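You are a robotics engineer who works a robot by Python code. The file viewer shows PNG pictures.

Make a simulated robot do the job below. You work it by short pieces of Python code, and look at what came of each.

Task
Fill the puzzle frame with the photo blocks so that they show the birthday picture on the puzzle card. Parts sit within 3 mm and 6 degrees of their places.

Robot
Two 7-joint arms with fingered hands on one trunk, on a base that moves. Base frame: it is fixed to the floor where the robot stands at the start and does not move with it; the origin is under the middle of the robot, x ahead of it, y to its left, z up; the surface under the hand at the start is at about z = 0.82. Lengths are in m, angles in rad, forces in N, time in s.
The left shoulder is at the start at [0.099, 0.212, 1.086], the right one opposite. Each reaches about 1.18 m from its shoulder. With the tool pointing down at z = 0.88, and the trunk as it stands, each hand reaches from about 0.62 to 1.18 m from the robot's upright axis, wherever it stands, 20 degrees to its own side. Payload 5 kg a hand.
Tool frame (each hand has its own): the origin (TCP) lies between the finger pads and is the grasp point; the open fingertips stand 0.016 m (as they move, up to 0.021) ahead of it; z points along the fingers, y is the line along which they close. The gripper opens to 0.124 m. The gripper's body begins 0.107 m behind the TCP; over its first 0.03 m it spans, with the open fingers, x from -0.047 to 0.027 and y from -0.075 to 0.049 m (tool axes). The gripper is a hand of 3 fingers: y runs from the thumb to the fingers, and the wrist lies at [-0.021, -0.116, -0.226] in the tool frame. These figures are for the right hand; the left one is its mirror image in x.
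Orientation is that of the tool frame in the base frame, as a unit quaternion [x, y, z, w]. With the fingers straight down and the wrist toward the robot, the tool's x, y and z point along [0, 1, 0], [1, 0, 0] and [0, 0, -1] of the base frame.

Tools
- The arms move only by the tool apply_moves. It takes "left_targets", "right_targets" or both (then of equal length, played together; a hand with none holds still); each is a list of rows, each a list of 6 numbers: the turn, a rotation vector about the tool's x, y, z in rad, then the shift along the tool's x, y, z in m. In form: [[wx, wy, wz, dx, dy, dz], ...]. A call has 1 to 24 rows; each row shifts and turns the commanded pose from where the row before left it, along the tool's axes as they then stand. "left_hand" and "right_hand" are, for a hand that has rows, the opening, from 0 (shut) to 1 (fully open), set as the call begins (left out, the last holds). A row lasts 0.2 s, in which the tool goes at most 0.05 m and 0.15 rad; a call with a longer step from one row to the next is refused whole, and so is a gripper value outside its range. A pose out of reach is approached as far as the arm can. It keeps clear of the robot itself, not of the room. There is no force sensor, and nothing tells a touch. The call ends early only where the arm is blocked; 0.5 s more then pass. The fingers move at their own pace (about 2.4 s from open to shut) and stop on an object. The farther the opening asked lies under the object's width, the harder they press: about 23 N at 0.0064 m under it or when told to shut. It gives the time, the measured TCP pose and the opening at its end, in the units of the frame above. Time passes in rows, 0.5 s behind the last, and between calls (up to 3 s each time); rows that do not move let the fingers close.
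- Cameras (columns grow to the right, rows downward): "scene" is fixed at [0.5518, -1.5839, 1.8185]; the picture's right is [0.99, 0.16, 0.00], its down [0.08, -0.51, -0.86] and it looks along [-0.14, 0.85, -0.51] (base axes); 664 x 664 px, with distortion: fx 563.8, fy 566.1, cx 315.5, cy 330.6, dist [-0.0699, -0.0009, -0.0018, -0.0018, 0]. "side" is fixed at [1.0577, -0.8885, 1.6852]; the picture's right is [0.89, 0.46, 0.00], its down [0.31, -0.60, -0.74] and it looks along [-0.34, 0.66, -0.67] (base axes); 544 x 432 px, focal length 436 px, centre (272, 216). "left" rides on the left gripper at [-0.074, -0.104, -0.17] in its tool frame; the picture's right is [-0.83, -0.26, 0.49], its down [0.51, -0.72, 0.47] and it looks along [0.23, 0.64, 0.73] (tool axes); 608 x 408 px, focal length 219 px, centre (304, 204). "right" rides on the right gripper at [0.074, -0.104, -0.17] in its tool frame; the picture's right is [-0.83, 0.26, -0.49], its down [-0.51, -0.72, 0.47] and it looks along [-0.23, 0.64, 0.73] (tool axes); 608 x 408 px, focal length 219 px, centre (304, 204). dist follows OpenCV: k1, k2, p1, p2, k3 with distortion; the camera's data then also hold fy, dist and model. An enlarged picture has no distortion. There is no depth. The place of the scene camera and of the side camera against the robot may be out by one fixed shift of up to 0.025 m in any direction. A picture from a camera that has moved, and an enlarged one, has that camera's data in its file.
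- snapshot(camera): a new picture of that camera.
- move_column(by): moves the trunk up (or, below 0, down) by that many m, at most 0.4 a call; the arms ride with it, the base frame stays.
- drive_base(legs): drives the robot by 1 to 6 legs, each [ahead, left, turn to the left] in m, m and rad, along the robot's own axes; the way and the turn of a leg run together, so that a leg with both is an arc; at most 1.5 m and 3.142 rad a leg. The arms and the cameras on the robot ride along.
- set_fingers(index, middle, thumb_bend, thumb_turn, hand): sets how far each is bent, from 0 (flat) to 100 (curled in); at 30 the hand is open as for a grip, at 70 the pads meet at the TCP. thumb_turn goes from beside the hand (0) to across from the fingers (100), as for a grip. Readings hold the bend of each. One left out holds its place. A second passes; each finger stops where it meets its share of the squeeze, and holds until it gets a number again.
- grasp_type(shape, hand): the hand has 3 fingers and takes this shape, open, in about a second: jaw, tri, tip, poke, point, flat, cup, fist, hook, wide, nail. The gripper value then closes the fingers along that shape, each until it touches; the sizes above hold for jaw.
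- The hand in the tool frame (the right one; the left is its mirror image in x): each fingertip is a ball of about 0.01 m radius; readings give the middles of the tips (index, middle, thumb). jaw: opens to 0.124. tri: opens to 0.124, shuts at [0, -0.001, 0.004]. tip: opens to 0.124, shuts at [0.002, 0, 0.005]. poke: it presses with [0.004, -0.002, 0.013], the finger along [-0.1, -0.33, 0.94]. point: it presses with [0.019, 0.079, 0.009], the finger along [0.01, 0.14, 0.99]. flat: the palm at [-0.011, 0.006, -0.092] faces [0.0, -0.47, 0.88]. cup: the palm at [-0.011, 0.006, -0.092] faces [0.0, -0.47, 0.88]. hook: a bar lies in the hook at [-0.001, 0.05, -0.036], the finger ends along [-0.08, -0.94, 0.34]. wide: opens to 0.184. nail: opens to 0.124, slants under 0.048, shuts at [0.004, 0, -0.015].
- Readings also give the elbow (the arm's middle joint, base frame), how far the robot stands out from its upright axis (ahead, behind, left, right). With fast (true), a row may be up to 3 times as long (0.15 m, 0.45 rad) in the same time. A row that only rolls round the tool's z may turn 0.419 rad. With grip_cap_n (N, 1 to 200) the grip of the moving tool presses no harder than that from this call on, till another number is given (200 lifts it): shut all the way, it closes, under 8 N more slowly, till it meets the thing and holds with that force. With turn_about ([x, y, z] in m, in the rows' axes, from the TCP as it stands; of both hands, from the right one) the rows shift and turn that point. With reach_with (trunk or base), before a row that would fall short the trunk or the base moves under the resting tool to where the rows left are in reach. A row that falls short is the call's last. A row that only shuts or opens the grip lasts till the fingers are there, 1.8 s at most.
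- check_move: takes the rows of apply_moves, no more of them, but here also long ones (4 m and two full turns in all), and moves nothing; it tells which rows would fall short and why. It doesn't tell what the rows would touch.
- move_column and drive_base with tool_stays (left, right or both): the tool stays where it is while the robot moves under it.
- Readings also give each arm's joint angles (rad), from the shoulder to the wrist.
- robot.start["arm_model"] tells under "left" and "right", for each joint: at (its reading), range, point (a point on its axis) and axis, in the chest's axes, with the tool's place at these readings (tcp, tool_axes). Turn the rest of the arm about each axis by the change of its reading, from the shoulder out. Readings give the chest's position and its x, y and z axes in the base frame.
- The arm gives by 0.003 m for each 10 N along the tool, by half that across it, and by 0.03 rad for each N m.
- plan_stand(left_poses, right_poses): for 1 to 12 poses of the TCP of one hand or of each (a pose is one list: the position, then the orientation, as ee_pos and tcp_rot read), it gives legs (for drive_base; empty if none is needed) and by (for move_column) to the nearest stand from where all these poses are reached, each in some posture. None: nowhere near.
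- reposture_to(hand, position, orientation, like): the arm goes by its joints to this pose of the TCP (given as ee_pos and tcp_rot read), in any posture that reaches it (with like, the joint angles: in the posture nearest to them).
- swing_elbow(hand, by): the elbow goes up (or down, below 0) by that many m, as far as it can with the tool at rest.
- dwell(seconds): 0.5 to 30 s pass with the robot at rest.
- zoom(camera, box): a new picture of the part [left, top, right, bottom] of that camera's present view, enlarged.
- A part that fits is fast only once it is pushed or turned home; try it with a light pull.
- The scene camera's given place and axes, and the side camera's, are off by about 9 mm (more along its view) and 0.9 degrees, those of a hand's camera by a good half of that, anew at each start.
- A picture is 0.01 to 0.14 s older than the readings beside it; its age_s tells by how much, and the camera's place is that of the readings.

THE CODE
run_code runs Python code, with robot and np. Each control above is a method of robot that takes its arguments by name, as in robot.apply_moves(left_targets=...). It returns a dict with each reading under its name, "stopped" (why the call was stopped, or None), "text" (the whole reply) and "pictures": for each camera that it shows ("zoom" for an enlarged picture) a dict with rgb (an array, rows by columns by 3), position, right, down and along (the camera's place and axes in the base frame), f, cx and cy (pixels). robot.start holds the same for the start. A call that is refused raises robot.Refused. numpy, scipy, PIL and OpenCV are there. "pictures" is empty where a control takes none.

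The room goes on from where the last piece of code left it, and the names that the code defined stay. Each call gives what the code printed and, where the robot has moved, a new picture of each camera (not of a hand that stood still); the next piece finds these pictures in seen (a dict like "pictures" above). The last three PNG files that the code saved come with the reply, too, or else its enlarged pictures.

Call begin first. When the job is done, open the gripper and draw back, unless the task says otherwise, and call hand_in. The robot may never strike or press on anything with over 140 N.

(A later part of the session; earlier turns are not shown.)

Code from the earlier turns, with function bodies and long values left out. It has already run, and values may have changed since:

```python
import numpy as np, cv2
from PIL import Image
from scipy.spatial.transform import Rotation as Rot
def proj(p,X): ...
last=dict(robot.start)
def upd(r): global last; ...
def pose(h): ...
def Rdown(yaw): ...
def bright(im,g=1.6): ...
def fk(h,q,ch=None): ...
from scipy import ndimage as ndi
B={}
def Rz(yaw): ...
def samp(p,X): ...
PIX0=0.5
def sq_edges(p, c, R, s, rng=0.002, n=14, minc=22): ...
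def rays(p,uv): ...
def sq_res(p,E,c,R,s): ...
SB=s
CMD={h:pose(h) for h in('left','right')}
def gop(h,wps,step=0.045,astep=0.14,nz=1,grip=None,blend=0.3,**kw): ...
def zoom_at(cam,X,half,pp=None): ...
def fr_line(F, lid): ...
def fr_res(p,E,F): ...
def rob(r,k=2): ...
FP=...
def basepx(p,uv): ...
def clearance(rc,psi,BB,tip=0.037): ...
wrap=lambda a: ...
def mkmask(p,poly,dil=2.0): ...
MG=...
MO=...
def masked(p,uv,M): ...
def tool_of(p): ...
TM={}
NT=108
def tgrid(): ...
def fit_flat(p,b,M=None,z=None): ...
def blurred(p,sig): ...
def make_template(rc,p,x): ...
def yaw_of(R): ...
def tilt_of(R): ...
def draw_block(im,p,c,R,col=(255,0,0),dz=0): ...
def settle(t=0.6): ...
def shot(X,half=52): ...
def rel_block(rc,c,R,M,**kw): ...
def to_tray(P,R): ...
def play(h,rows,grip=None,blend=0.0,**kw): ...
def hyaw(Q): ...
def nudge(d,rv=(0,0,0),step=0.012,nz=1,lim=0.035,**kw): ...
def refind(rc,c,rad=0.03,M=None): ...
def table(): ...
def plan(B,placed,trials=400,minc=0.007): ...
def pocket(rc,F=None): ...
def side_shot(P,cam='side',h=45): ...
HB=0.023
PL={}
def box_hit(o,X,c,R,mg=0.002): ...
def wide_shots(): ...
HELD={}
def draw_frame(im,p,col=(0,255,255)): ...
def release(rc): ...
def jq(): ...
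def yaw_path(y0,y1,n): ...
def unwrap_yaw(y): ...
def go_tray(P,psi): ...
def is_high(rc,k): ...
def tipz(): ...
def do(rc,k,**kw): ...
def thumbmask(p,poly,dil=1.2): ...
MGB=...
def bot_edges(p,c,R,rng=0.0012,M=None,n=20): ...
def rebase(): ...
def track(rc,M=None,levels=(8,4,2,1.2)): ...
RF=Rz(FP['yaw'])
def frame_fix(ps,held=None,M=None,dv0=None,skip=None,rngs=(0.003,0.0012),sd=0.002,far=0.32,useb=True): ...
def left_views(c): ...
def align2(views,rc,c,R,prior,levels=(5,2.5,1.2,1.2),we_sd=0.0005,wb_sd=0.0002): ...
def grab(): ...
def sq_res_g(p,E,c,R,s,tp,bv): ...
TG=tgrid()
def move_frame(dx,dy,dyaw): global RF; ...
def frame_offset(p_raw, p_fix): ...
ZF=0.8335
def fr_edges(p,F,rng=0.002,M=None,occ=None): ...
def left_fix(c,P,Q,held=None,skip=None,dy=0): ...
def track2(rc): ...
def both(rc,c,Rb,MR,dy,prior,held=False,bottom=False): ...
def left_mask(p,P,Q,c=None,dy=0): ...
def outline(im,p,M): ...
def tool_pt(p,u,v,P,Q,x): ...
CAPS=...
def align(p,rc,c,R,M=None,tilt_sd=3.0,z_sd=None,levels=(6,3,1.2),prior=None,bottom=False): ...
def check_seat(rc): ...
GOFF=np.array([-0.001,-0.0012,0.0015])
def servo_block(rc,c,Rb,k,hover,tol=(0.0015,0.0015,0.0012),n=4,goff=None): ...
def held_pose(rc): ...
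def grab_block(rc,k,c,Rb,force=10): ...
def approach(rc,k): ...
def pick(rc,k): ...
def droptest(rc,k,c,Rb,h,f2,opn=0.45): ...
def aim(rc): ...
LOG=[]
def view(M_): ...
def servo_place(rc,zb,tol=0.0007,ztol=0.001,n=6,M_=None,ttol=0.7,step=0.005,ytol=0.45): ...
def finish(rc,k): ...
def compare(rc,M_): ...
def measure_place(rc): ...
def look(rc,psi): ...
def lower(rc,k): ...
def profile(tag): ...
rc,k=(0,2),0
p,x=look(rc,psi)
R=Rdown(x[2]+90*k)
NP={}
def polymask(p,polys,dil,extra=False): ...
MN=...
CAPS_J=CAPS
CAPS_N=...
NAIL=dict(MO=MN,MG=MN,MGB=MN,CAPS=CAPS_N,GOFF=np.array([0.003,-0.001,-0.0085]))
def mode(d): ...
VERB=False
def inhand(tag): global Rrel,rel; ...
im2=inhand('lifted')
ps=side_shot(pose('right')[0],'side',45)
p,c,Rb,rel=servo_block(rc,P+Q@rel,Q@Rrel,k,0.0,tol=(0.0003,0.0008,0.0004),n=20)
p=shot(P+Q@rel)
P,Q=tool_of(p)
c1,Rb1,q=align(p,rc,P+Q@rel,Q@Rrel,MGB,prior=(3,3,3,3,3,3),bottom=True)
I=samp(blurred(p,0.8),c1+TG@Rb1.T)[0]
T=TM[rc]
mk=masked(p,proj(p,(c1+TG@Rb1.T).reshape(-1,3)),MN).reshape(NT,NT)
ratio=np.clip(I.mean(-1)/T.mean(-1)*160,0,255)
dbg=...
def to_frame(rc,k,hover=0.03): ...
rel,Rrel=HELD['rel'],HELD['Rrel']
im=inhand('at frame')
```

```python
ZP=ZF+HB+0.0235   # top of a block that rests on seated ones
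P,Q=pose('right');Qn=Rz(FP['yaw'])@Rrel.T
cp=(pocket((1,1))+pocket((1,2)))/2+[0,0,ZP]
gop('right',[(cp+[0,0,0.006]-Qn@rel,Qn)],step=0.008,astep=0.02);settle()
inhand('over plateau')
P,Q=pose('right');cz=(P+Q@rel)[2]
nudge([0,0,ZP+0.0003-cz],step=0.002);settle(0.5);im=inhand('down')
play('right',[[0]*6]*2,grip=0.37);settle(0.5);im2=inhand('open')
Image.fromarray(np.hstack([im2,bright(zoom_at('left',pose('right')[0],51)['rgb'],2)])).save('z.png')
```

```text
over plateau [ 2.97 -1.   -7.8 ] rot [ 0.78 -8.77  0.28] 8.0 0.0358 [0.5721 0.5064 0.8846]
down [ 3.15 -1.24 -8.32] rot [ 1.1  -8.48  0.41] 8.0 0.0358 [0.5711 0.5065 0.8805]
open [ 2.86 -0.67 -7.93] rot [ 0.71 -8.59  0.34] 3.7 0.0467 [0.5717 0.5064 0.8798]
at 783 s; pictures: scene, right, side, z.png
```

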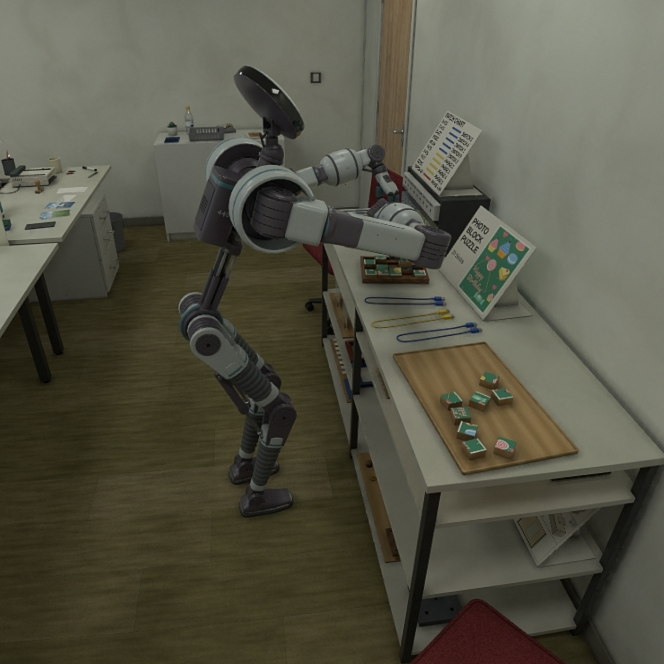

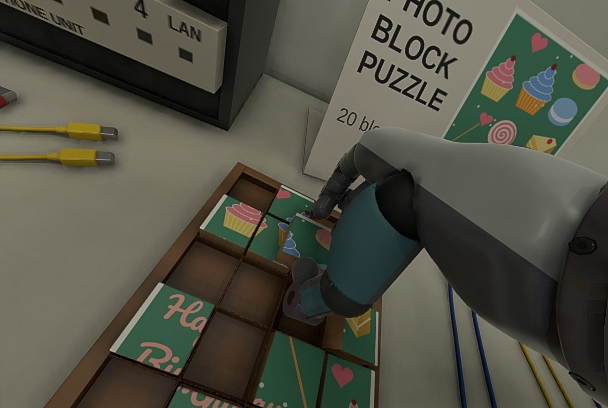

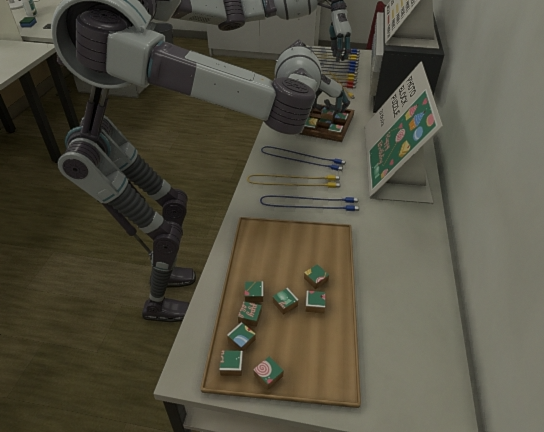

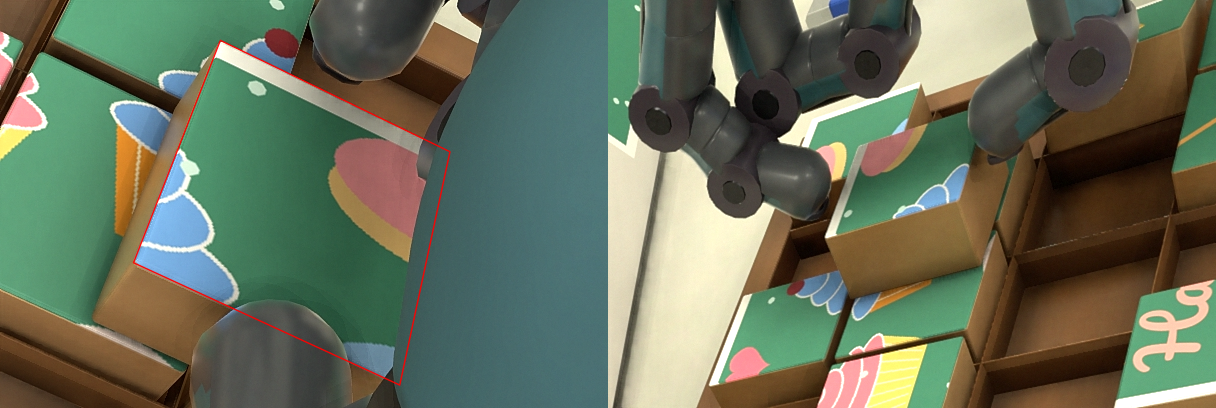

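```python
import inspect
def rbf(gx,gy):
    cs=np.linspace(-0.5,0.5,5);a=np.exp(-0.5*((gx[:,None]-cs)/0.2)**2);b=np.exp(-0.5*((gy[:,None]-cs)/0.2)**2)
    Bs=(a[:,:,None]*b[:,None,:]).reshape(len(gx),25);Bs=Bs/Bs.sum(1,keepdims=True)
    return Bs[:,Bs.sum(0)>8]
def align2(views,rc,c,R,prior,levels=(5,2.5,1.2,1.2),we_sd=0.0005,wb_sd=0.0002):
    T0=TM[rc].astype(np.float32);c0=c.copy();R0=R.copy();x=np.zeros(6)
    def P(x): return c0+x[:3]/1000,Rot.from_rotvec(np.radians(x[3:])).as_matrix()@R0
    def PB(x): c,R=P(x);return c-R[:,2]*HB,R
    for sig0 in levels:
        c,R=P(x);V=[]
        for p,M,bt in views:
            J2=np.stack([(proj(p,c+R[:,i]*1e-3)-proj(p,c))[0] for i in(0,1)],1)
            sig=max(sig0*np.sqrt(abs(np.linalg.det(J2)))/5.5,0.8);q=blurred(p,sig)
            Ji=np.linalg.inv(J2);Cv=Ji@Ji.T*(sig**2+0.7)/(SB*1000/NT)**2-np.eye(2)*0.25
            w_,U=np.linalg.eigh(Cv);Cv=U@np.diag(np.maximum(w_,0.05))@U.T;g=np.arange(-10,11);GG=np.stack(np.meshgrid(g,g,indexing='ij'),-1)
            K=np.exp(-0.5*np.einsum('abi,ij,abj->ab',GG,np.linalg.inv(Cv),GG));T=cv2.filter2D(T0,-1,(K/K.sum()).astype(np.float32),borderType=cv2.BORDER_REPLICATE)
            mg=np.maximum(0.0009,0.0005+1.5*np.sqrt(np.diag(Ji@Ji.T)*(sig**2+0.7))/1000)
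            sel=(np.abs(TG[...,:2])<SB/2-mg).all(-1)
            if sig0>2: sel[1::2]=False;sel[:,1::2]=False
            G=TG[sel];X=c+G@R.T;uv=proj(p,X);ok=samp(q,X)[1]&~masked(p,uv,M)
            for d in((1,0),(-1,0),(0,1),(0,-1)): ok&=~masked(p,uv+np.array(d)*sig*1.5,M)
            def hidden(X,mg_):
                o=np.zeros(len(X),bool)
                for key,(c_,R_) in PL.items():
                    if key!=rc: o|=box_hit(p['position'],X,c_,R_,mg_)
                return o
            ok&=~hidden(X+[0,0,0.0012],0.0005)
            G=G[ok];Tv=T[sel][ok];E=EB=np.zeros((0,3))
            if sig0<2:
                E=sq_edges(p,c,R,SB,0.0009,n=24);E=E[~masked(p,E[:,1:],M)]
                if bt:
                    EB=bot_edges(p,c,R,0.0012,M)
                    if len(EB):
                        d=rays(p,EB[:,1:]);X=p['position']+d*((c[2]-HB-p['position'][2])/d[:,2])[:,None]
                        EB=EB[~hidden(X+[0,0,0.001],0.0008)] if (c[2]-HB>FP['zr']-0.0015 or c[1]<0.2) else EB[:0]
            gx,gy=G[:,0]/SB,G[:,1]/SB
            Bs=rbf(gx,gy) if sig0<2 and len(G)>600 else np.stack([np.ones(len(G)),gx,gy,gx*gx,gy*gy,gx*gy],1)
            V.append(dict(p=p,q=q,G=G,Tv=Tv,E=E,EB=EB,w=np.ones(Tv.shape),Bs=Bs))
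        for it in range(10):
            rows=[];res=[]
            for v in V:
                p,G,Tv,Bs=v['p'],v['G'],v['Tv'],v['Bs'];v['r']=np.zeros(1)
                def I(x):
                    c,R=P(x);uv=(proj(p,c+G@R.T)-PIX0)
                    return np.stack([ndi.map_coordinates(v['q']['rgb'][...,k],[uv[:,1],uv[:,0]],order=1,mode='nearest') for k in range(3)],1)
                if len(G)>150:
                    I0=I(x);J=np.stack([(I(x+0.05*e)-I(x-0.05*e))/0.1 for e in np.eye(6)],-1);rr=[];sc=(1.0 if sig0<2 else 0.6)/(6*np.sqrt(12.))
                    # one smooth gain for all channels, one offset per channel
                    A=np.concatenate([(I0[:,:,None]*Bs[:,None,:]).reshape(-1,Bs.shape[1]),np.tile(np.eye(3),(len(G),1))*50,(I0[:,:,None]*np.eye(3)[None,:,:2]).reshape(-1,2)],1)
                    ww=v['w'].ravel();Aw=A*ww[:,None];N=Aw.T@Aw+1e-3*np.eye(A.shape[1]);ga=np.linalg.solve(N,Aw.T@(Tv.ravel()*ww));r=A@ga-Tv.ravel()
                    ww=1/np.sqrt(1+(r/12)**2);v['w']=ww.reshape(-1,3);Aw=A*ww[:,None];N=Aw.T@Aw+1e-3*np.eye(A.shape[1])
                    gain=((Bs@ga[:Bs.shape[1]])[:,None]+np.append(ga[-2:],0)).ravel()
                    Y=np.concatenate([J.reshape(-1,6)*(gain*ww*sc)[:,None],(r*ww*sc)[:,None]],1);Y=Y-Aw@np.linalg.solve(N,Aw.T@Y)
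                    rows.append(Y[:,:6]);res.append(Y[:,6]);v['r']=r
                for EE_,PP,sd in((v['E'],P,we_sd),(v['EB'],PB,wb_sd)):
                    if len(EE_):
                        fe=lambda x:sq_res(p,EE_,*PP(x),SB)/sd
                        e0=fe(x);we=1/np.sqrt(1+(e0/(3 if it<3 else 1.5))**2)
                        rows.append(np.stack([(fe(x+0.05*e)-e0)/0.05 for e in np.eye(6)],1)*we[:,None]);res.append(e0*we)
            s6=np.array(prior,float);rows.append(np.diag(1/s6));res.append(x/s6)
            dx=-np.linalg.lstsq(np.concatenate(rows),np.concatenate(res),rcond=None)[0];x=x+dx
            if np.abs(dx).max()<0.01 and it>=3: break
    c,R=P(x);info=[]
    for v in V:
        d=dict(rms=round(float(np.sqrt(np.mean(v['r']**2))),1),vis=round(len(v['G'])/NT**2,2))
        for nm,EE_,PP in(('e',v['E'],P),('b',v['EB'],PB)):
            if len(EE_):
                rb=sq_res(v['p'],EE_,*PP(x),SB)*1000;d[nm]={int(k):round(float(np.median(rb[EE_[:,0]==k])),2) for k in np.unique(EE_[:,0]) if (EE_[:,0]==k).sum()>3}
        info.append(d)
    return c,R,info
ROLL=6
def servo_rel(rc,k,c,Rb,goff,tol,n,flat=True):
    for i in range(n):
        p=shot(c);P,Q=tool_of(p)
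        c,Rb,q=align(p,rc,c,Rb,MO,tilt_sd=0.15,bottom=True) if flat else align(p,rc,c,Rb,MO,prior=(3,3,3,0.3,0.3,0.5))
        Qg=Rb@Rdown(90*k)@Rot.from_euler('y',ROLL,degrees=True).as_matrix();rv=Rot.from_matrix(Qg@Q.T).as_rotvec()
        rel=Q.T@(c-P);e=rel-goff
        if VERB: print('  rel err',np.round(e*1000,1),np.round(np.degrees(rv),1),q['rms'])
        assert q['rms']<9 and np.abs(e).max()<0.03
        big=np.degrees(np.abs(rv).max())>0.7
        if (np.abs(e)<tol).all() and not big: return p,c,Rb,rel,True
        if i==n-1: break
        if not big: rv=rv*0
        Qn=Rot.from_rotvec(rv).as_matrix()@Q;d=(c-Qn@goff)-P
        nudge(d*(1 if np.linalg.norm(d)>0.002 else 0.75),rv,step=0.004);settle(0.5)
    return p,c,Rb,rel,False
def nail_grab(rc,k,c,Rb,flat=True,force=10):
    p,c,Rb,rel,ok=servo_rel(rc,k,c,Rb,GOFF,(0.0006,0.0009,0.00035),20,flat);assert ok
    Rrel=tool_of(p)[1].T@Rb
    play('right',[[0]*6]*2,grip=0.0,grip_cap_n=force);settle(0.5)
    assert 0.033<last['right_grip_width']<0.040,last['right_grip_width']
    p=shot(c);P,Q=tool_of(p);c1,Rb1,q=align(p,rc,P+Q@rel,Q@Rrel,MGB,prior=(2,2,0.5,1,1,2),bottom=True)
    HELD.update(rel0=Q.T@(c1-P),Rrel0=Q.T@Rb1,rel=Q.T@(c1-P),Rrel=Q.T@Rb1,rc=rc,k=k);print('  nails',np.round(HELD['rel']*1000,2),q['rms'],last['right_grip_width'])
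def show_rel(): return np.round(HELD['rel']*1000,2),np.round(np.degrees(Rot.from_matrix(HELD['Rrel']@Rdown(90*HELD['k'])).as_rotvec()),1)
def hop(rc,zb=0.005):
    nudge([0,0,0.005],step=0.0025);settle(0.5);held_pose(rc);print('  up',*show_rel())
    Qn=Rz(FP['yaw'])@HELD['Rrel'].T;P,Q=CMD['right'];top=pocket(rc)+[0,0,ZP+0.005]
    gop('right',[(top-Qn@HELD['rel'],Qn)],step=0.008,astep=0.02);settle()
NAIL['GOFF']=np.array([0.0029,-0.0013,-0.0090]);mode(NAIL)
P,Q=pose('right');nail_grab(rc,k,P+Q@rel,Q@Rrel)
hop(rc);M_=measure_place(rc);print(LOG[-1],*show_rel());Image.fromarray(view(M_)).save('z.png')
```

```text
nails [ 3.23 -0.72 -8.4 ] 3.5 0.0365
  up [ 3.14 -0.72 -8.05] [ 0.  -7.8 -1.5]
go [0.54 1.08] dyaw 0.0 tilt [-0.1  0.3] bot 17.4 slip 0.06 0.55 rms [3.5, 3.1] vis 0.76 ep 0.18 dd -0.00 fix 0.05 0.1 [ 0.6  2.5 -0.6  0.1] [ 3.18 -0.76 -8.05] [ 0.  -8.3 -1.5]
at 790 s; pictures: scene, right, side, z.png
```

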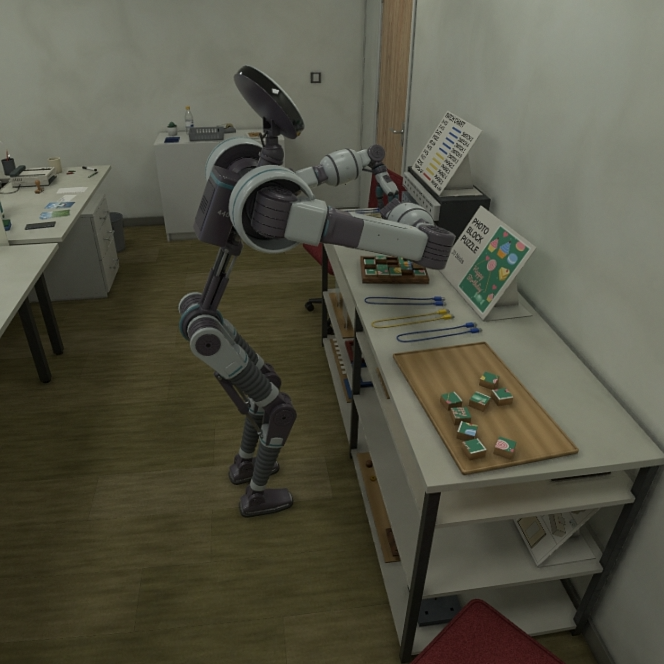

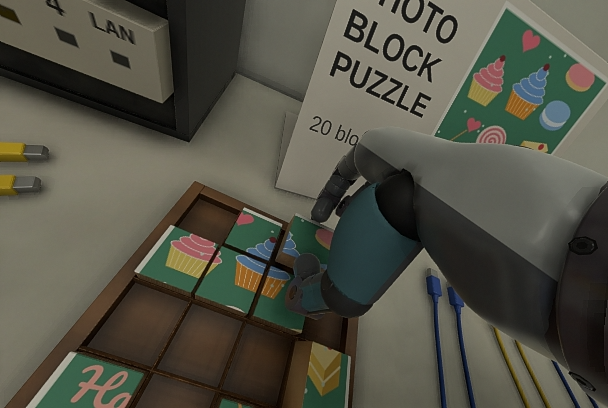

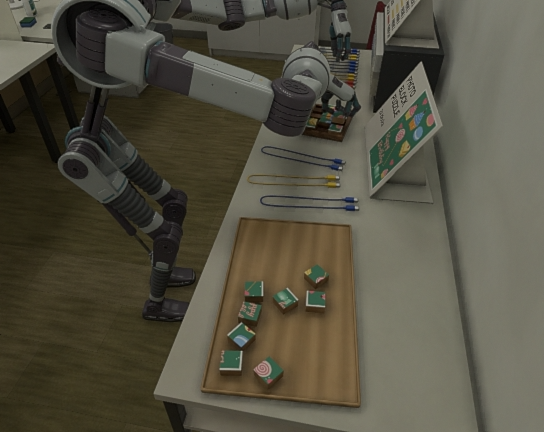

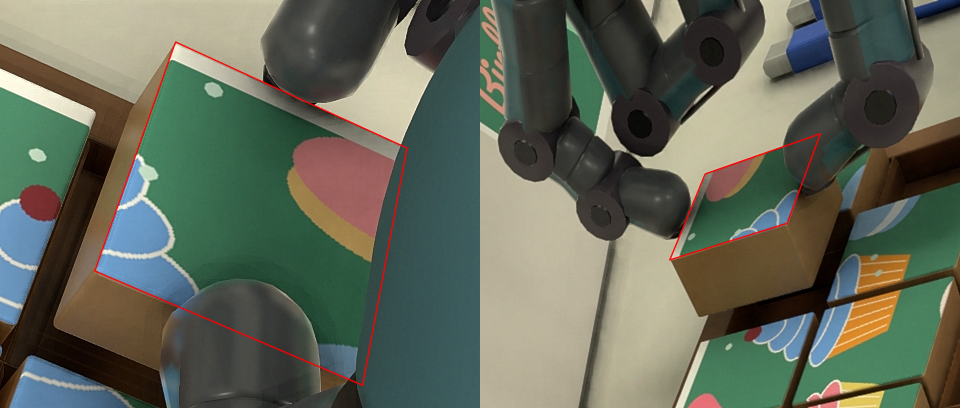

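```python
def aim(rc):
    b=np.array([(rc[0]==4)-(rc[0]==0),(rc[1]==3)-(rc[1]==0),0])*0.0001
    return pocket(rc)+Rz(FP['yaw'])@b
def lower_nail(rc,M_=None,zb=-0.0062):
    if M_ is None: M_=measure_place(rc)
    if M_['bot']-FP['zr']>0.013: M_,ok=servo_place(rc,0.0135,tol=0.001,ztol=0.005,M_=M_,ttol=1.5,ytol=1,step=0.004);assert ok
    for attempt in range(5):
        M_,ok=servo_place(rc,0.0022,tol=0.00045,ztol=0.001,n=16,M_=M_,step=0.003,ttol=1.0,ytol=0.5);assert ok
        nudge(M_['e']*0.5+[0,0,FP['zr']-0.0022-M_['bot']],step=0.0015);settle(0.5);M2=measure_place(rc)
        if M2['slip']<0.6 and np.abs(tilt_of(M2['R'])).max()<2.5 and M2['bot']-FP['zr']<-0.001:
            nudge(M2['e']*0.7+[0,0,FP['zr']+zb-M2['bot']],step=0.0015);settle(0.5);M2=measure_place(rc)
            if M2['bot']-FP['zr']<-0.004 and np.abs(tilt_of(M2['R'])).max()<3: return M2,True
        print('  touched, lift and retry',LOG[-1]);nudge([0,0,FP['zr']+0.003-min(M2['bot'],FP['zr']-0.002)],step=0.003);settle(0.5);M_=measure_place(rc)
    return M_,False
n0=len(LOG)
try: M_,ok=lower_nail(rc,M_);print(ok,*show_rel())
finally: print('\n'.join(LOG[n0:]))
Image.fromarray(view(M_)).save('z.png')
```

```text
touched, lift and retry go [-0.87 -0.  ] dyaw 0.0 tilt [-1.  -0.3] bot -0.3 slip 0.20 0.69 rms [3.3, 3.5] vis 0.77 ep 0.20 dd -0.23 fix 0.07 0.1 [ 0.7  0.9  0.2 -0. ]
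True [ 3.42 -0.19 -8.28] [  1.3 -10.1  -0.9]
go [ 0.61 -0.39] dyaw 1.7 tilt [0.4 0.8] bot 13.7 slip 0.71 1.80 rms [3.4, 2.9] vis 0.76 ep 0.20 dd -0.23 fix 0.06 0.1 [ 0.4  1.4 -0.4 -0. ]
go [ 0.64 -0.42] dyaw 0.6 tilt [0.2 0.6] bot 13.7 slip 0.19 0.53 rms [3.6, 3.4] vis 0.78 ep 0.21 dd -0.22 fix 0.06 0.1 [-0.6  0.9 -0.5 -0.1]
go [-1.32  1.21] dyaw -1.5 tilt [0.6 0.6] bot 1.9 slip 0.62 1.65 rms [3.8, 3.4] vis 0.77 ep 0.21 dd -0.20 fix 0.07 0.09 [ 0.1  1.3 -0.5  0.1]
go [-0.72  1.06] dyaw -0.4 tilt [0.2 0.1] bot 2.8 slip 0.03 0.13 rms [3.7, 3.2] vis 0.77 ep 0.18 dd -0.20 fix 0.06 0.1 [ 0.1  2.2 -0.5  0. ]
go [0.02 0.04] dyaw 0.1 tilt [-0.3  0.1] bot 1.9 slip 0.09 0.06 rms [3.8, 3.3] vis 0.77 ep 0.23 dd -0.77 fix 0.07 0.1 [-0.2  0.2 -0.5  0. ]
go [-0.87 -0.  ] dyaw 0.0 tilt [-1.  -0.3] bot -0.3 slip 0.20 0.69 rms [3.3, 3.5] vis 0.77 ep 0.20 dd -0.23 fix 0.07 0.1 [ 0.7  0.9  0.2 -0. ]
go [0.11 0.17] dyaw 0.0 tilt [-0.3  0.5] bot 3.3 slip 0.25 0.97 rms [3.6, 3.4] vis 0.77 ep 0.20 dd -0.64 fix 0.05 0.1 [-0.1  0.6 -0.5  0. ]
go [ 0.12 -0.29] dyaw 0.0 tilt [-0.2  0. ] bot 2.3 slip 0.03 0.03 rms [3.4, 3.3] vis 0.77 ep 0.22 dd -0.73 fix 0.06 0.11 [ 0.8  1.7 -0.3  0.1]
go [-0.03 -0.18] dyaw 0.0 tilt [-0.2  0.1] bot -3.6 slip 0.01 0.06 rms [3.4, 3.4] vis 0.78 ep 0.21 dd -0.72 fix 0.08 0.09 [ 0.1  1.4 -0.9  0. ]
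go [-0.03 -0.16] dyaw 0.0 tilt [-0.2  0.1] bot -5.7 slip 0.02 0.07 rms [3.3, 3.4] vis 0.77 ep 0.20 dd -0.72 fix 0.06 0.1 [ 0.7  0.2 -0.5  0.1]
at 803 s; pictures: scene, right, side, z.png
```

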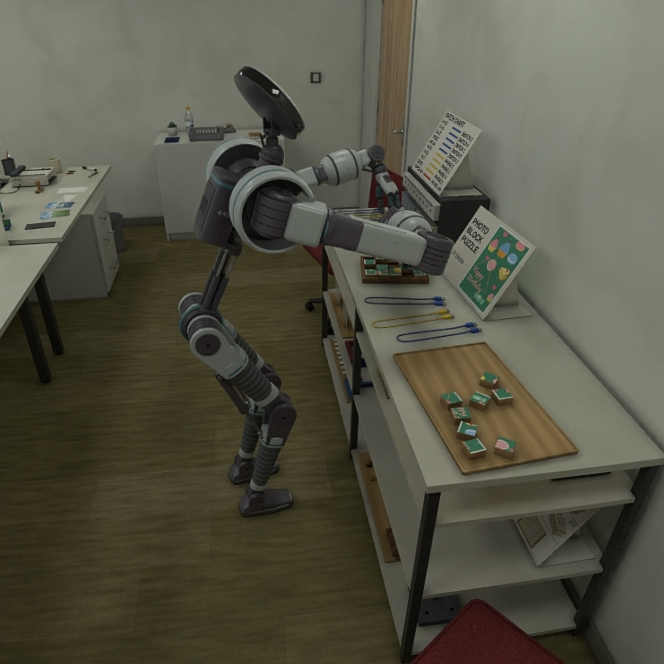

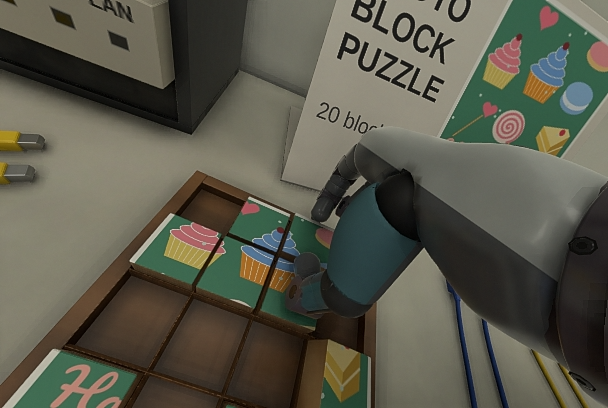

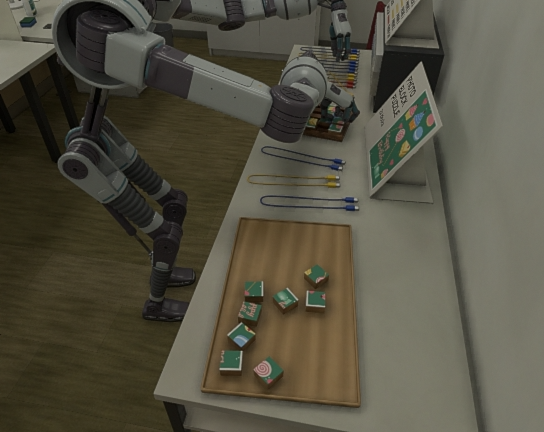

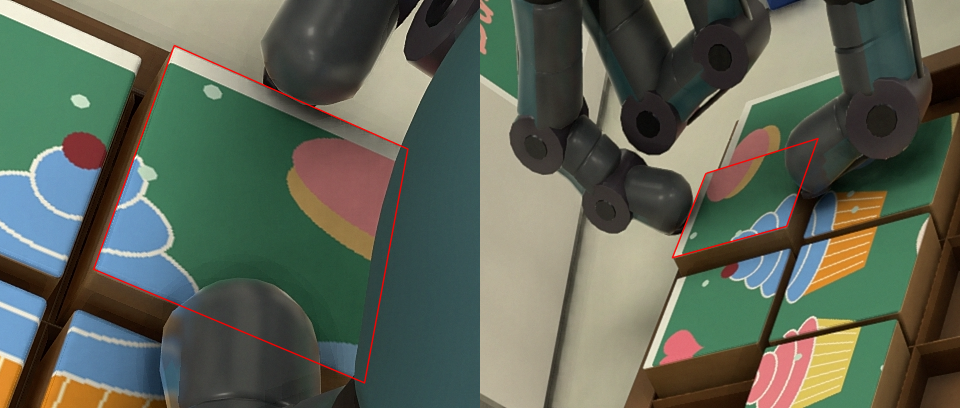

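```python
def release_nail(rc):
    play('right',[[0]*6]*3,grip=0.36);settle(0.5)
    nudge([0,0,0.03],step=0.008)
    Q=Rdown(FP['yaw']+90*HELD['k']);c=pocket(rc)+[0,0,ZF+HB]
    gop('right',[(c-Q@np.array([0.022,0,0.05]),Q)],astep=0.08);settle()
    HELD.clear();return check_seat(rc)
good,im=release_nail(rc);print(good)
assert good
rc,k=(2,3),0;c,Rb=PL[rc];c0=pocket(rc)+[0,0,ZF+HB]
ROLL=6
Qg=Rb@Rdown(0)@Rot.from_euler('y',ROLL,degrees=True).as_matrix()
if last['right_elbow'][2]<1.2: upd(robot.swing_elbow(hand='right',by=float(1.24-last['right_elbow'][2])))
gop('right',[(c+[0,0,0.05],Rdown(FP['yaw'])),(c-Qg@(GOFF+[0,0,0.02]),Qg)],astep=0.08,grip=0.37);settle();print(*jq(),fk('right',last['right_joint angles'])[2][4:6])
p,pz,c,Rb,P,Q,q,inf=both(rc,*PL[rc],MO,0.003,(2,2,2,2,2,2));print(np.round((c-c0)@RF*1000,1),np.round(np.degrees(Rb[:,2]@RF)[:2],1),Q.T@(c-P)*1000,[(d['rms'],d['vis']) for d in q],inf)
im2=bright(p['rgb']).copy();draw_block(im2,p,c,Rb)
Image.fromarray(np.hstack([im[:,60:520],im2[:,60:520],bright(pz['rgb'],2)[:,60:520]])).save('z.png')
```

```text
SEAT (0, 2) off [ 0.03  0.58 -0.18] dyaw 0.03 tilt [ 0.23 -0.11] [(0.9, 0.93), (1.8, 0.87)] (0.05, 0.1, array([ 0.5,  0.8, -0.1,  0. ]))
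True
[ 1.78  0.45 -1.83  2.08  0.47 -1.41  2.3 ] [ 0.66 -0.07  1.17] [[0.6104 0.0592 1.1322]
 [0.4388 0.2979 1.0713]]
[ 0.2 -2.4  5.2] [  0.4 -16.2] [ 2.6649 -0.4145 12.3805] [(1.3, 0.69), (2.9, 0.82)] (0.1, 0.11, array([-0.4, -1.2, -0.4,  0. ]))
at 811 s; pictures: scene, right, side, z.png
```

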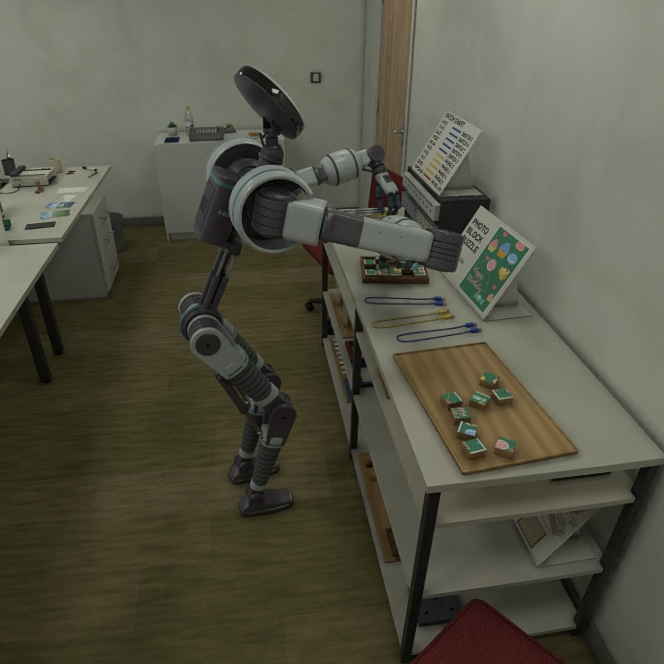

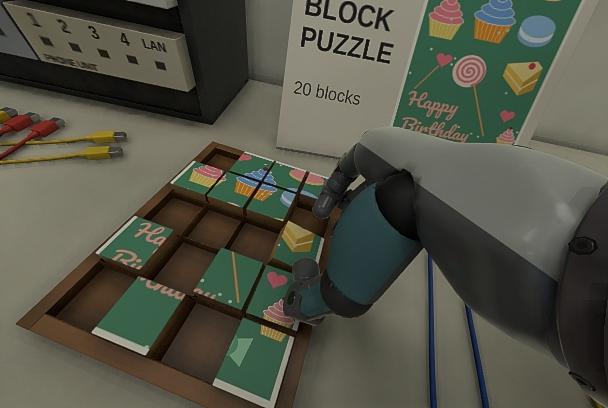

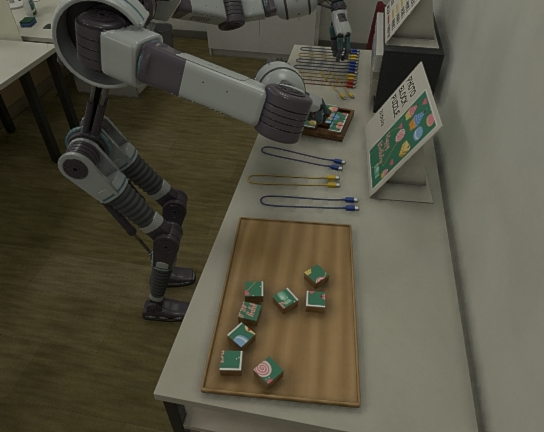

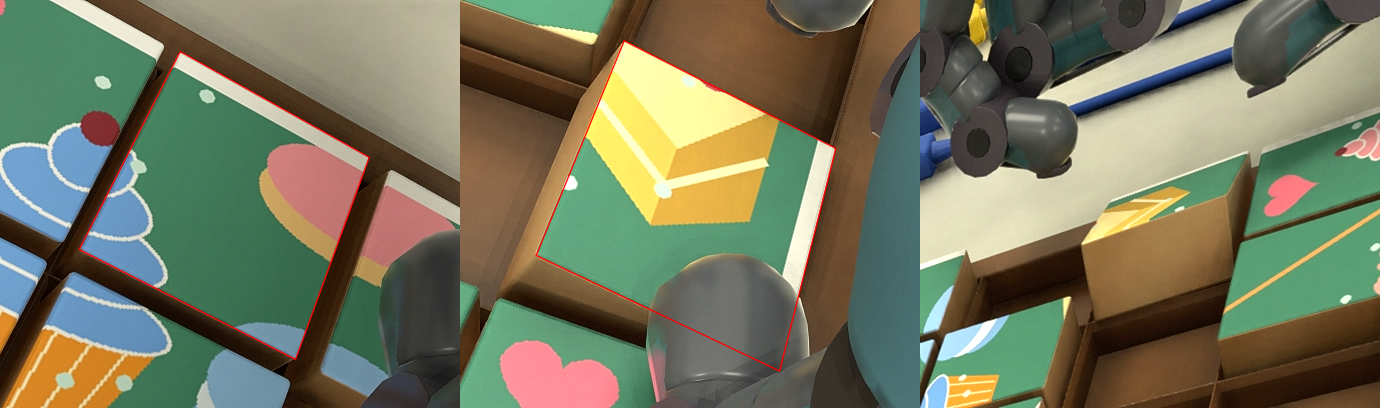

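```python
NAIL['GOFF']=np.array([0.0029,-0.0013,-0.0087]);mode(NAIL)
VERB=True
p,c,Rb,rel,ok=servo_rel(rc,k,c,Rb,GOFF+[0,0,0.007],(0.001,0.001,0.002),6,False);assert ok
nail_grab(rc,k,c,Rb,False);VERB=False
del PL[rc]
M_=measure_place(rc);print(LOG[-1],*show_rel())
for i in range(2):
    nudge(np.array([0,0,0.004])+RF@np.array([0,-0.0008,0]),[0,0,-0.008],step=0.001);settle(0.5);M_=measure_place(rc);print(LOG[-1],*show_rel())
Image.fromarray(view(M_)).save('z.png')
```

```text
rel err [-0.2  1.  14.1] [-0.   0.3 -0.1] 1.1
  rel err [ 1.  -0.1 -0.6] [-0.1  0.3 -0.1] 1.1
  rel err [ 1.  -0.1  6.4] [-0.1  0.2 -0.1] 1.1
  rel err [ 0.1 -0.1  0.2] [-0.1  0.3 -0.1] 1.2
  nails [ 2.64 -0.87 -7.79] 4.3 0.0358
go [-0.66 -3.21] dyaw -0.7 tilt [  2.4 -15.7] bot -5.5 slip 0.20 0.33 rms [4.4, 3.7] vis 0.78 ep 0.37 dd -0.48 fix 0.1 0.11 [ 0.1  0.1 -1.3  0. ] [ 2.71 -0.97 -7.96] [-0.1 -6.3  1.3]
go [-0.8  -2.84] dyaw -0.2 tilt [  2.3 -13. ] bot -3.0 slip 0.53 2.76 rms [5.3, 3.7] vis 0.8 ep 0.33 dd -0.42 fix 0.09 0.11 [ 0.8  0.4 -0.8  0. ] [ 2.71 -1.06 -7.44] [ 0.2 -9.   1.3]
go [-1.01 -2.04] dyaw 0.4 tilt [  2.1 -12.4] bot 1.0 slip 0.08 0.74 rms [5.3, 3.5] vis 0.8 ep 0.30 dd -0.42 fix 0.1 0.11 [ 0.  -0.1 -1.1 -0. ] [ 2.71 -1.04 -7.36] [ 0.2 -9.8  1.3]
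at 820 s; pictures: scene, right, side, z.png
```

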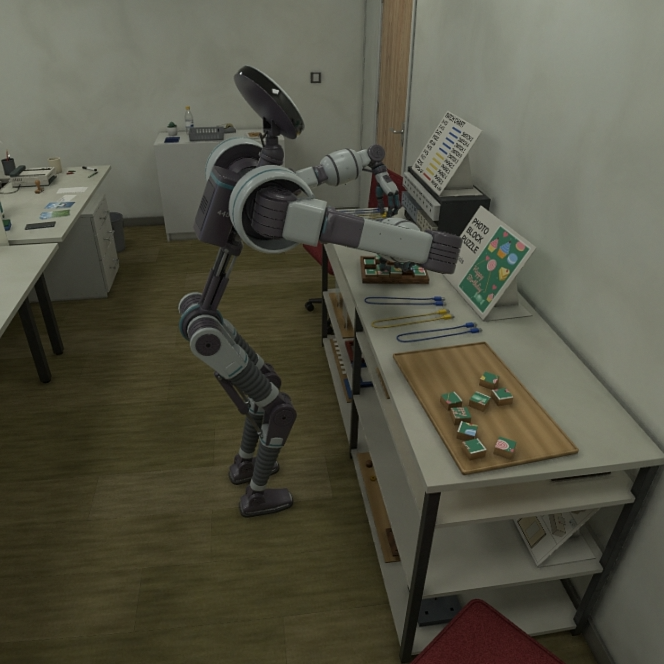

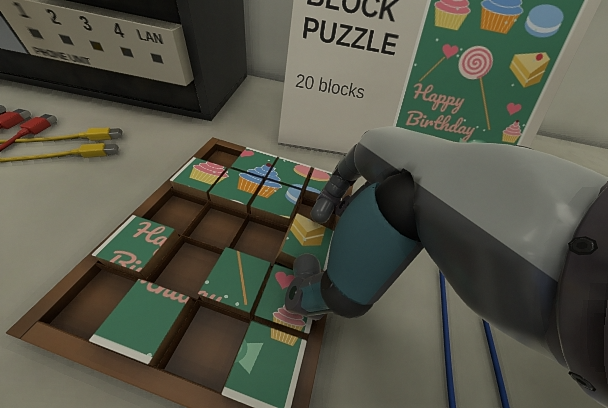

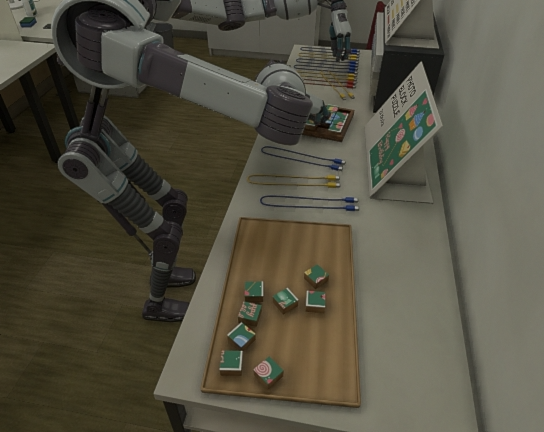

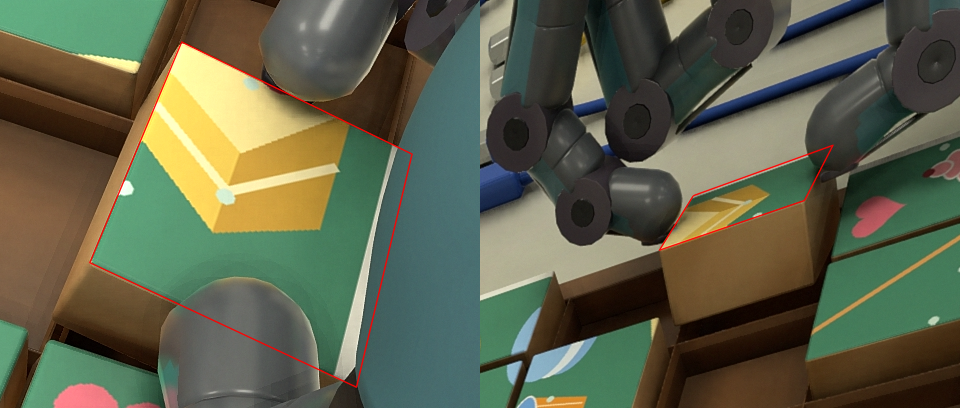

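```python
def set_block(M_,al,zlow,y=0.0001):
    Rn=Rz(FP['yaw'])@Rot.from_euler('x',al,degrees=True).as_matrix()
    bc=pocket(rc)+RF@np.array([0,y,0])+[0,0,FP['zr']+zlow+0.022*np.sin(np.radians(al))]
    Qn=Rn@HELD['Rrel'].T;Pn=bc+Rn[:,2]*HB-Qn@HELD['rel']
    nudge(Pn-M_['P'],Rot.from_matrix(Qn@M_['Q'].T).as_rotvec(),step=0.001);settle(0.5)
    M_=measure_place(rc);print(al,LOG[-1][:75],*show_rel());return M_
for al,zl in[(9,-0.0037),(6.5,-0.0037),(3,-0.0042),(0,-0.0055)]:
    for t in range(3):
        M_=set_block(M_,al,zl)
        if al!=6.5 or np.abs(M_['e']@RF).max()<0.0005: break
    if M_['slip']>0.8 or HELD['rel'][2]>-0.0066: break
Image.fromarray(view(M_)).save('z.png')
```

```text
9 go [-0.12  0.42] dyaw -0.3 tilt [ 1.2 -8.5] bot 0.3 slip 0.10 0.41 rms [5.3 [ 2.68 -1.   -7.27] [  0.4 -10.2   1.2]
6.5 go [0.48 0.48] dyaw -0.4 tilt [ 1.1 -6.7] bot -1.5 slip 0.20 0.53 rms [4.8, [ 2.62 -0.81 -7.29] [ 0.4 -9.6  1.1]
3 go [-0.34  0.4 ] dyaw -0.0 tilt [ 0.4 -2.4] bot -2.7 slip 0.12 0.68 rms [4. [ 2.68 -0.9  -7.24] [  0.4 -10.3   1.3]
0 go [-0.53  0.65] dyaw -0.1 tilt [ 0.2 -0.1] bot -5.7 slip 0.06 0.13 rms [4. [ 2.63 -0.88 -7.21] [  0.4 -10.2   1.2]
at 826 s; pictures: scene, right, side, z.png
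```

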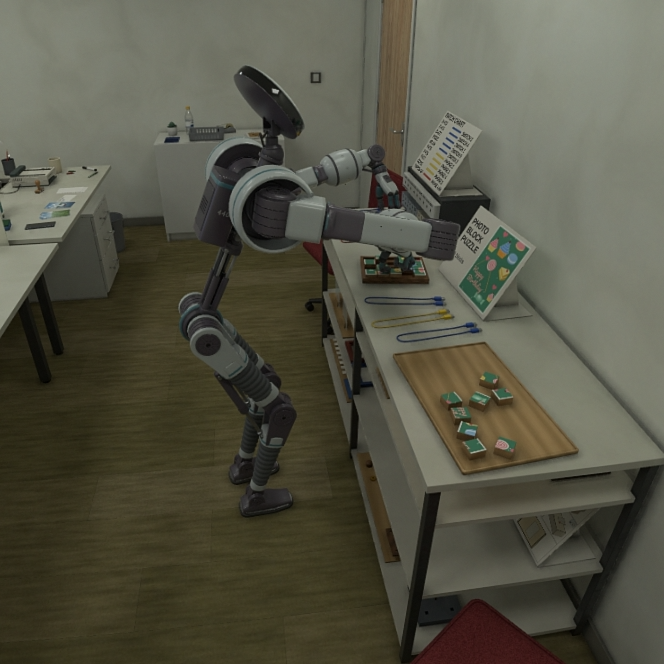

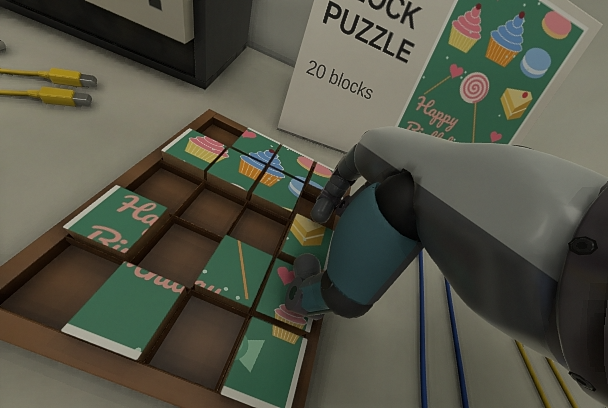

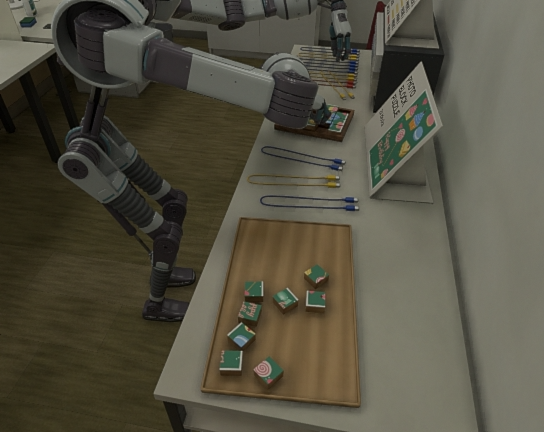

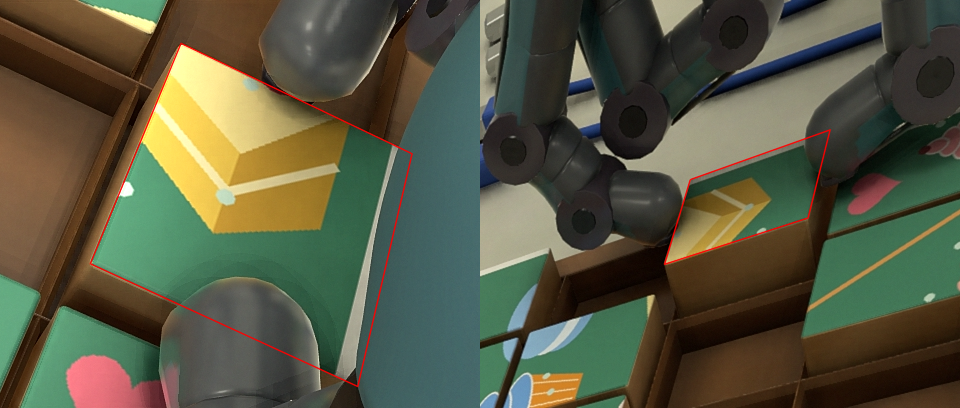

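```python
good,im=release_nail((2,3))
print(good)
import inspect
names=[k for k,v in globals().items() if callable(v) and getattr(v,'__module__',None) in ('__main__',None,globals().get('__name__')) and hasattr(v,'__code__')]
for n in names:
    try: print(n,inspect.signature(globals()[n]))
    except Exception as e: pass
```

```text
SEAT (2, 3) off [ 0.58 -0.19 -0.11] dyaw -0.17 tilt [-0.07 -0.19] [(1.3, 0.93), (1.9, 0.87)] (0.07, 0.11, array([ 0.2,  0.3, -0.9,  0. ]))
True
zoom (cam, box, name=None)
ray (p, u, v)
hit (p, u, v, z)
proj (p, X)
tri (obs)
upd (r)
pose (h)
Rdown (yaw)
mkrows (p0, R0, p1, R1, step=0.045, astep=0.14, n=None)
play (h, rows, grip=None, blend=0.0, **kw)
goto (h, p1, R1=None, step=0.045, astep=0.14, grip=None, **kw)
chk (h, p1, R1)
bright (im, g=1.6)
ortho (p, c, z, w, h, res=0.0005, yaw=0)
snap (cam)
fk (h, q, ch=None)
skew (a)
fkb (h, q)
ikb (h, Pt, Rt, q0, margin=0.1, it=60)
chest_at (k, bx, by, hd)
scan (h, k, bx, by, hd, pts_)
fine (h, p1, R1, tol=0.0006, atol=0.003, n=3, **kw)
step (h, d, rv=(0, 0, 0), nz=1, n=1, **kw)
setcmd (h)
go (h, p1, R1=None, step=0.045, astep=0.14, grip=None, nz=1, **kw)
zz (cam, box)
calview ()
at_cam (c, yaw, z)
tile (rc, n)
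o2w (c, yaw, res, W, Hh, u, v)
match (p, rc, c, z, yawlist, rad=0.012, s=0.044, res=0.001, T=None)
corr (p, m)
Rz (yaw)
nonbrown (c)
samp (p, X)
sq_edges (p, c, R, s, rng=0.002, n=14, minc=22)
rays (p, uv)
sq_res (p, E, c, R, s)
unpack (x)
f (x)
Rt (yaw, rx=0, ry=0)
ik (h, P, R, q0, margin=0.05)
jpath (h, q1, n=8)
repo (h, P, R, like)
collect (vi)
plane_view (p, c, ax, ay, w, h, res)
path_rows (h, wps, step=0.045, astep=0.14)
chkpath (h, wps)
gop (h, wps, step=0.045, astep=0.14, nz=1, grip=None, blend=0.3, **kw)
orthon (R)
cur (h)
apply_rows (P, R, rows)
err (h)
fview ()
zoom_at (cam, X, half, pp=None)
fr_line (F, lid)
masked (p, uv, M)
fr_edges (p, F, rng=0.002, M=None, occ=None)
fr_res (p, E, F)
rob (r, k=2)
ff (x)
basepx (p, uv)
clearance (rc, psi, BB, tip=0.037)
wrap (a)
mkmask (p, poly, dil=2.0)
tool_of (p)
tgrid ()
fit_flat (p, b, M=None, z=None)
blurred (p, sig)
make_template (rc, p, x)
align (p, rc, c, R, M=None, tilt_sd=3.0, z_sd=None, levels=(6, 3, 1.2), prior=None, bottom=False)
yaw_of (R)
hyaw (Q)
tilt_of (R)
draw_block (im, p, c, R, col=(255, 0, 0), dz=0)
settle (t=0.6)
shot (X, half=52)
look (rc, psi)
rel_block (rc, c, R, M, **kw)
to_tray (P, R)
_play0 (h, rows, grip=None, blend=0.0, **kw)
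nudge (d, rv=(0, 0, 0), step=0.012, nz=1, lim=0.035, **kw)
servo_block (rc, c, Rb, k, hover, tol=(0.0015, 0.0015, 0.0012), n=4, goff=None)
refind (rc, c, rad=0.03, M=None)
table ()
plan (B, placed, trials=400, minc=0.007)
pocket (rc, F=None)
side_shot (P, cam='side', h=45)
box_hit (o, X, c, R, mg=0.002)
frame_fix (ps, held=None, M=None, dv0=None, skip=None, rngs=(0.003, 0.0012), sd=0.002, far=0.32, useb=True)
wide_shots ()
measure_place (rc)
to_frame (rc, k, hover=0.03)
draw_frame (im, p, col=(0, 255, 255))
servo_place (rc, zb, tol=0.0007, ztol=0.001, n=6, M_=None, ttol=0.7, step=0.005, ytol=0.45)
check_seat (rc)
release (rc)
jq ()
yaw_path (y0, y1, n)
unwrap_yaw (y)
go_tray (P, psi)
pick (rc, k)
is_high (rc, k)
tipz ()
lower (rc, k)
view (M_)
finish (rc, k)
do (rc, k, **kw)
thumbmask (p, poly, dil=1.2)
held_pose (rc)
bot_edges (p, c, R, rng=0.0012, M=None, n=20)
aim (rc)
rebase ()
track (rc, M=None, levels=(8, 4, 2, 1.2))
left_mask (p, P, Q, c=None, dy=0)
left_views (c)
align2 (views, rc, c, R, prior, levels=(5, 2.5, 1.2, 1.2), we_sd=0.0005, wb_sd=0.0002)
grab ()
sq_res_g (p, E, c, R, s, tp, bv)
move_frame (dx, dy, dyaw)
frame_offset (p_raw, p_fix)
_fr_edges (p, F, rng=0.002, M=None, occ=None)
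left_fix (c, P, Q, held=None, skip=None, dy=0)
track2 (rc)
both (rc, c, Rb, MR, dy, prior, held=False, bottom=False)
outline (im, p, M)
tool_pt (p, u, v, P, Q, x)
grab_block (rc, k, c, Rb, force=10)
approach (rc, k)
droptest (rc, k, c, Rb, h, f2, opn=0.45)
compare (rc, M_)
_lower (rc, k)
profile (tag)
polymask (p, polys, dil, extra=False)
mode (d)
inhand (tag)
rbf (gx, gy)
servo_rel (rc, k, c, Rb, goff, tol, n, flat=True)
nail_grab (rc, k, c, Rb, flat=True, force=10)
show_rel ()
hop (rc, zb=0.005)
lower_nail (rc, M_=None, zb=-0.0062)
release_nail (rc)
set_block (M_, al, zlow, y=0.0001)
at 831 s; pictures: scene, right, side, 2453_zoom.png, 2454_zoom.png, 2455_zoom.png
```

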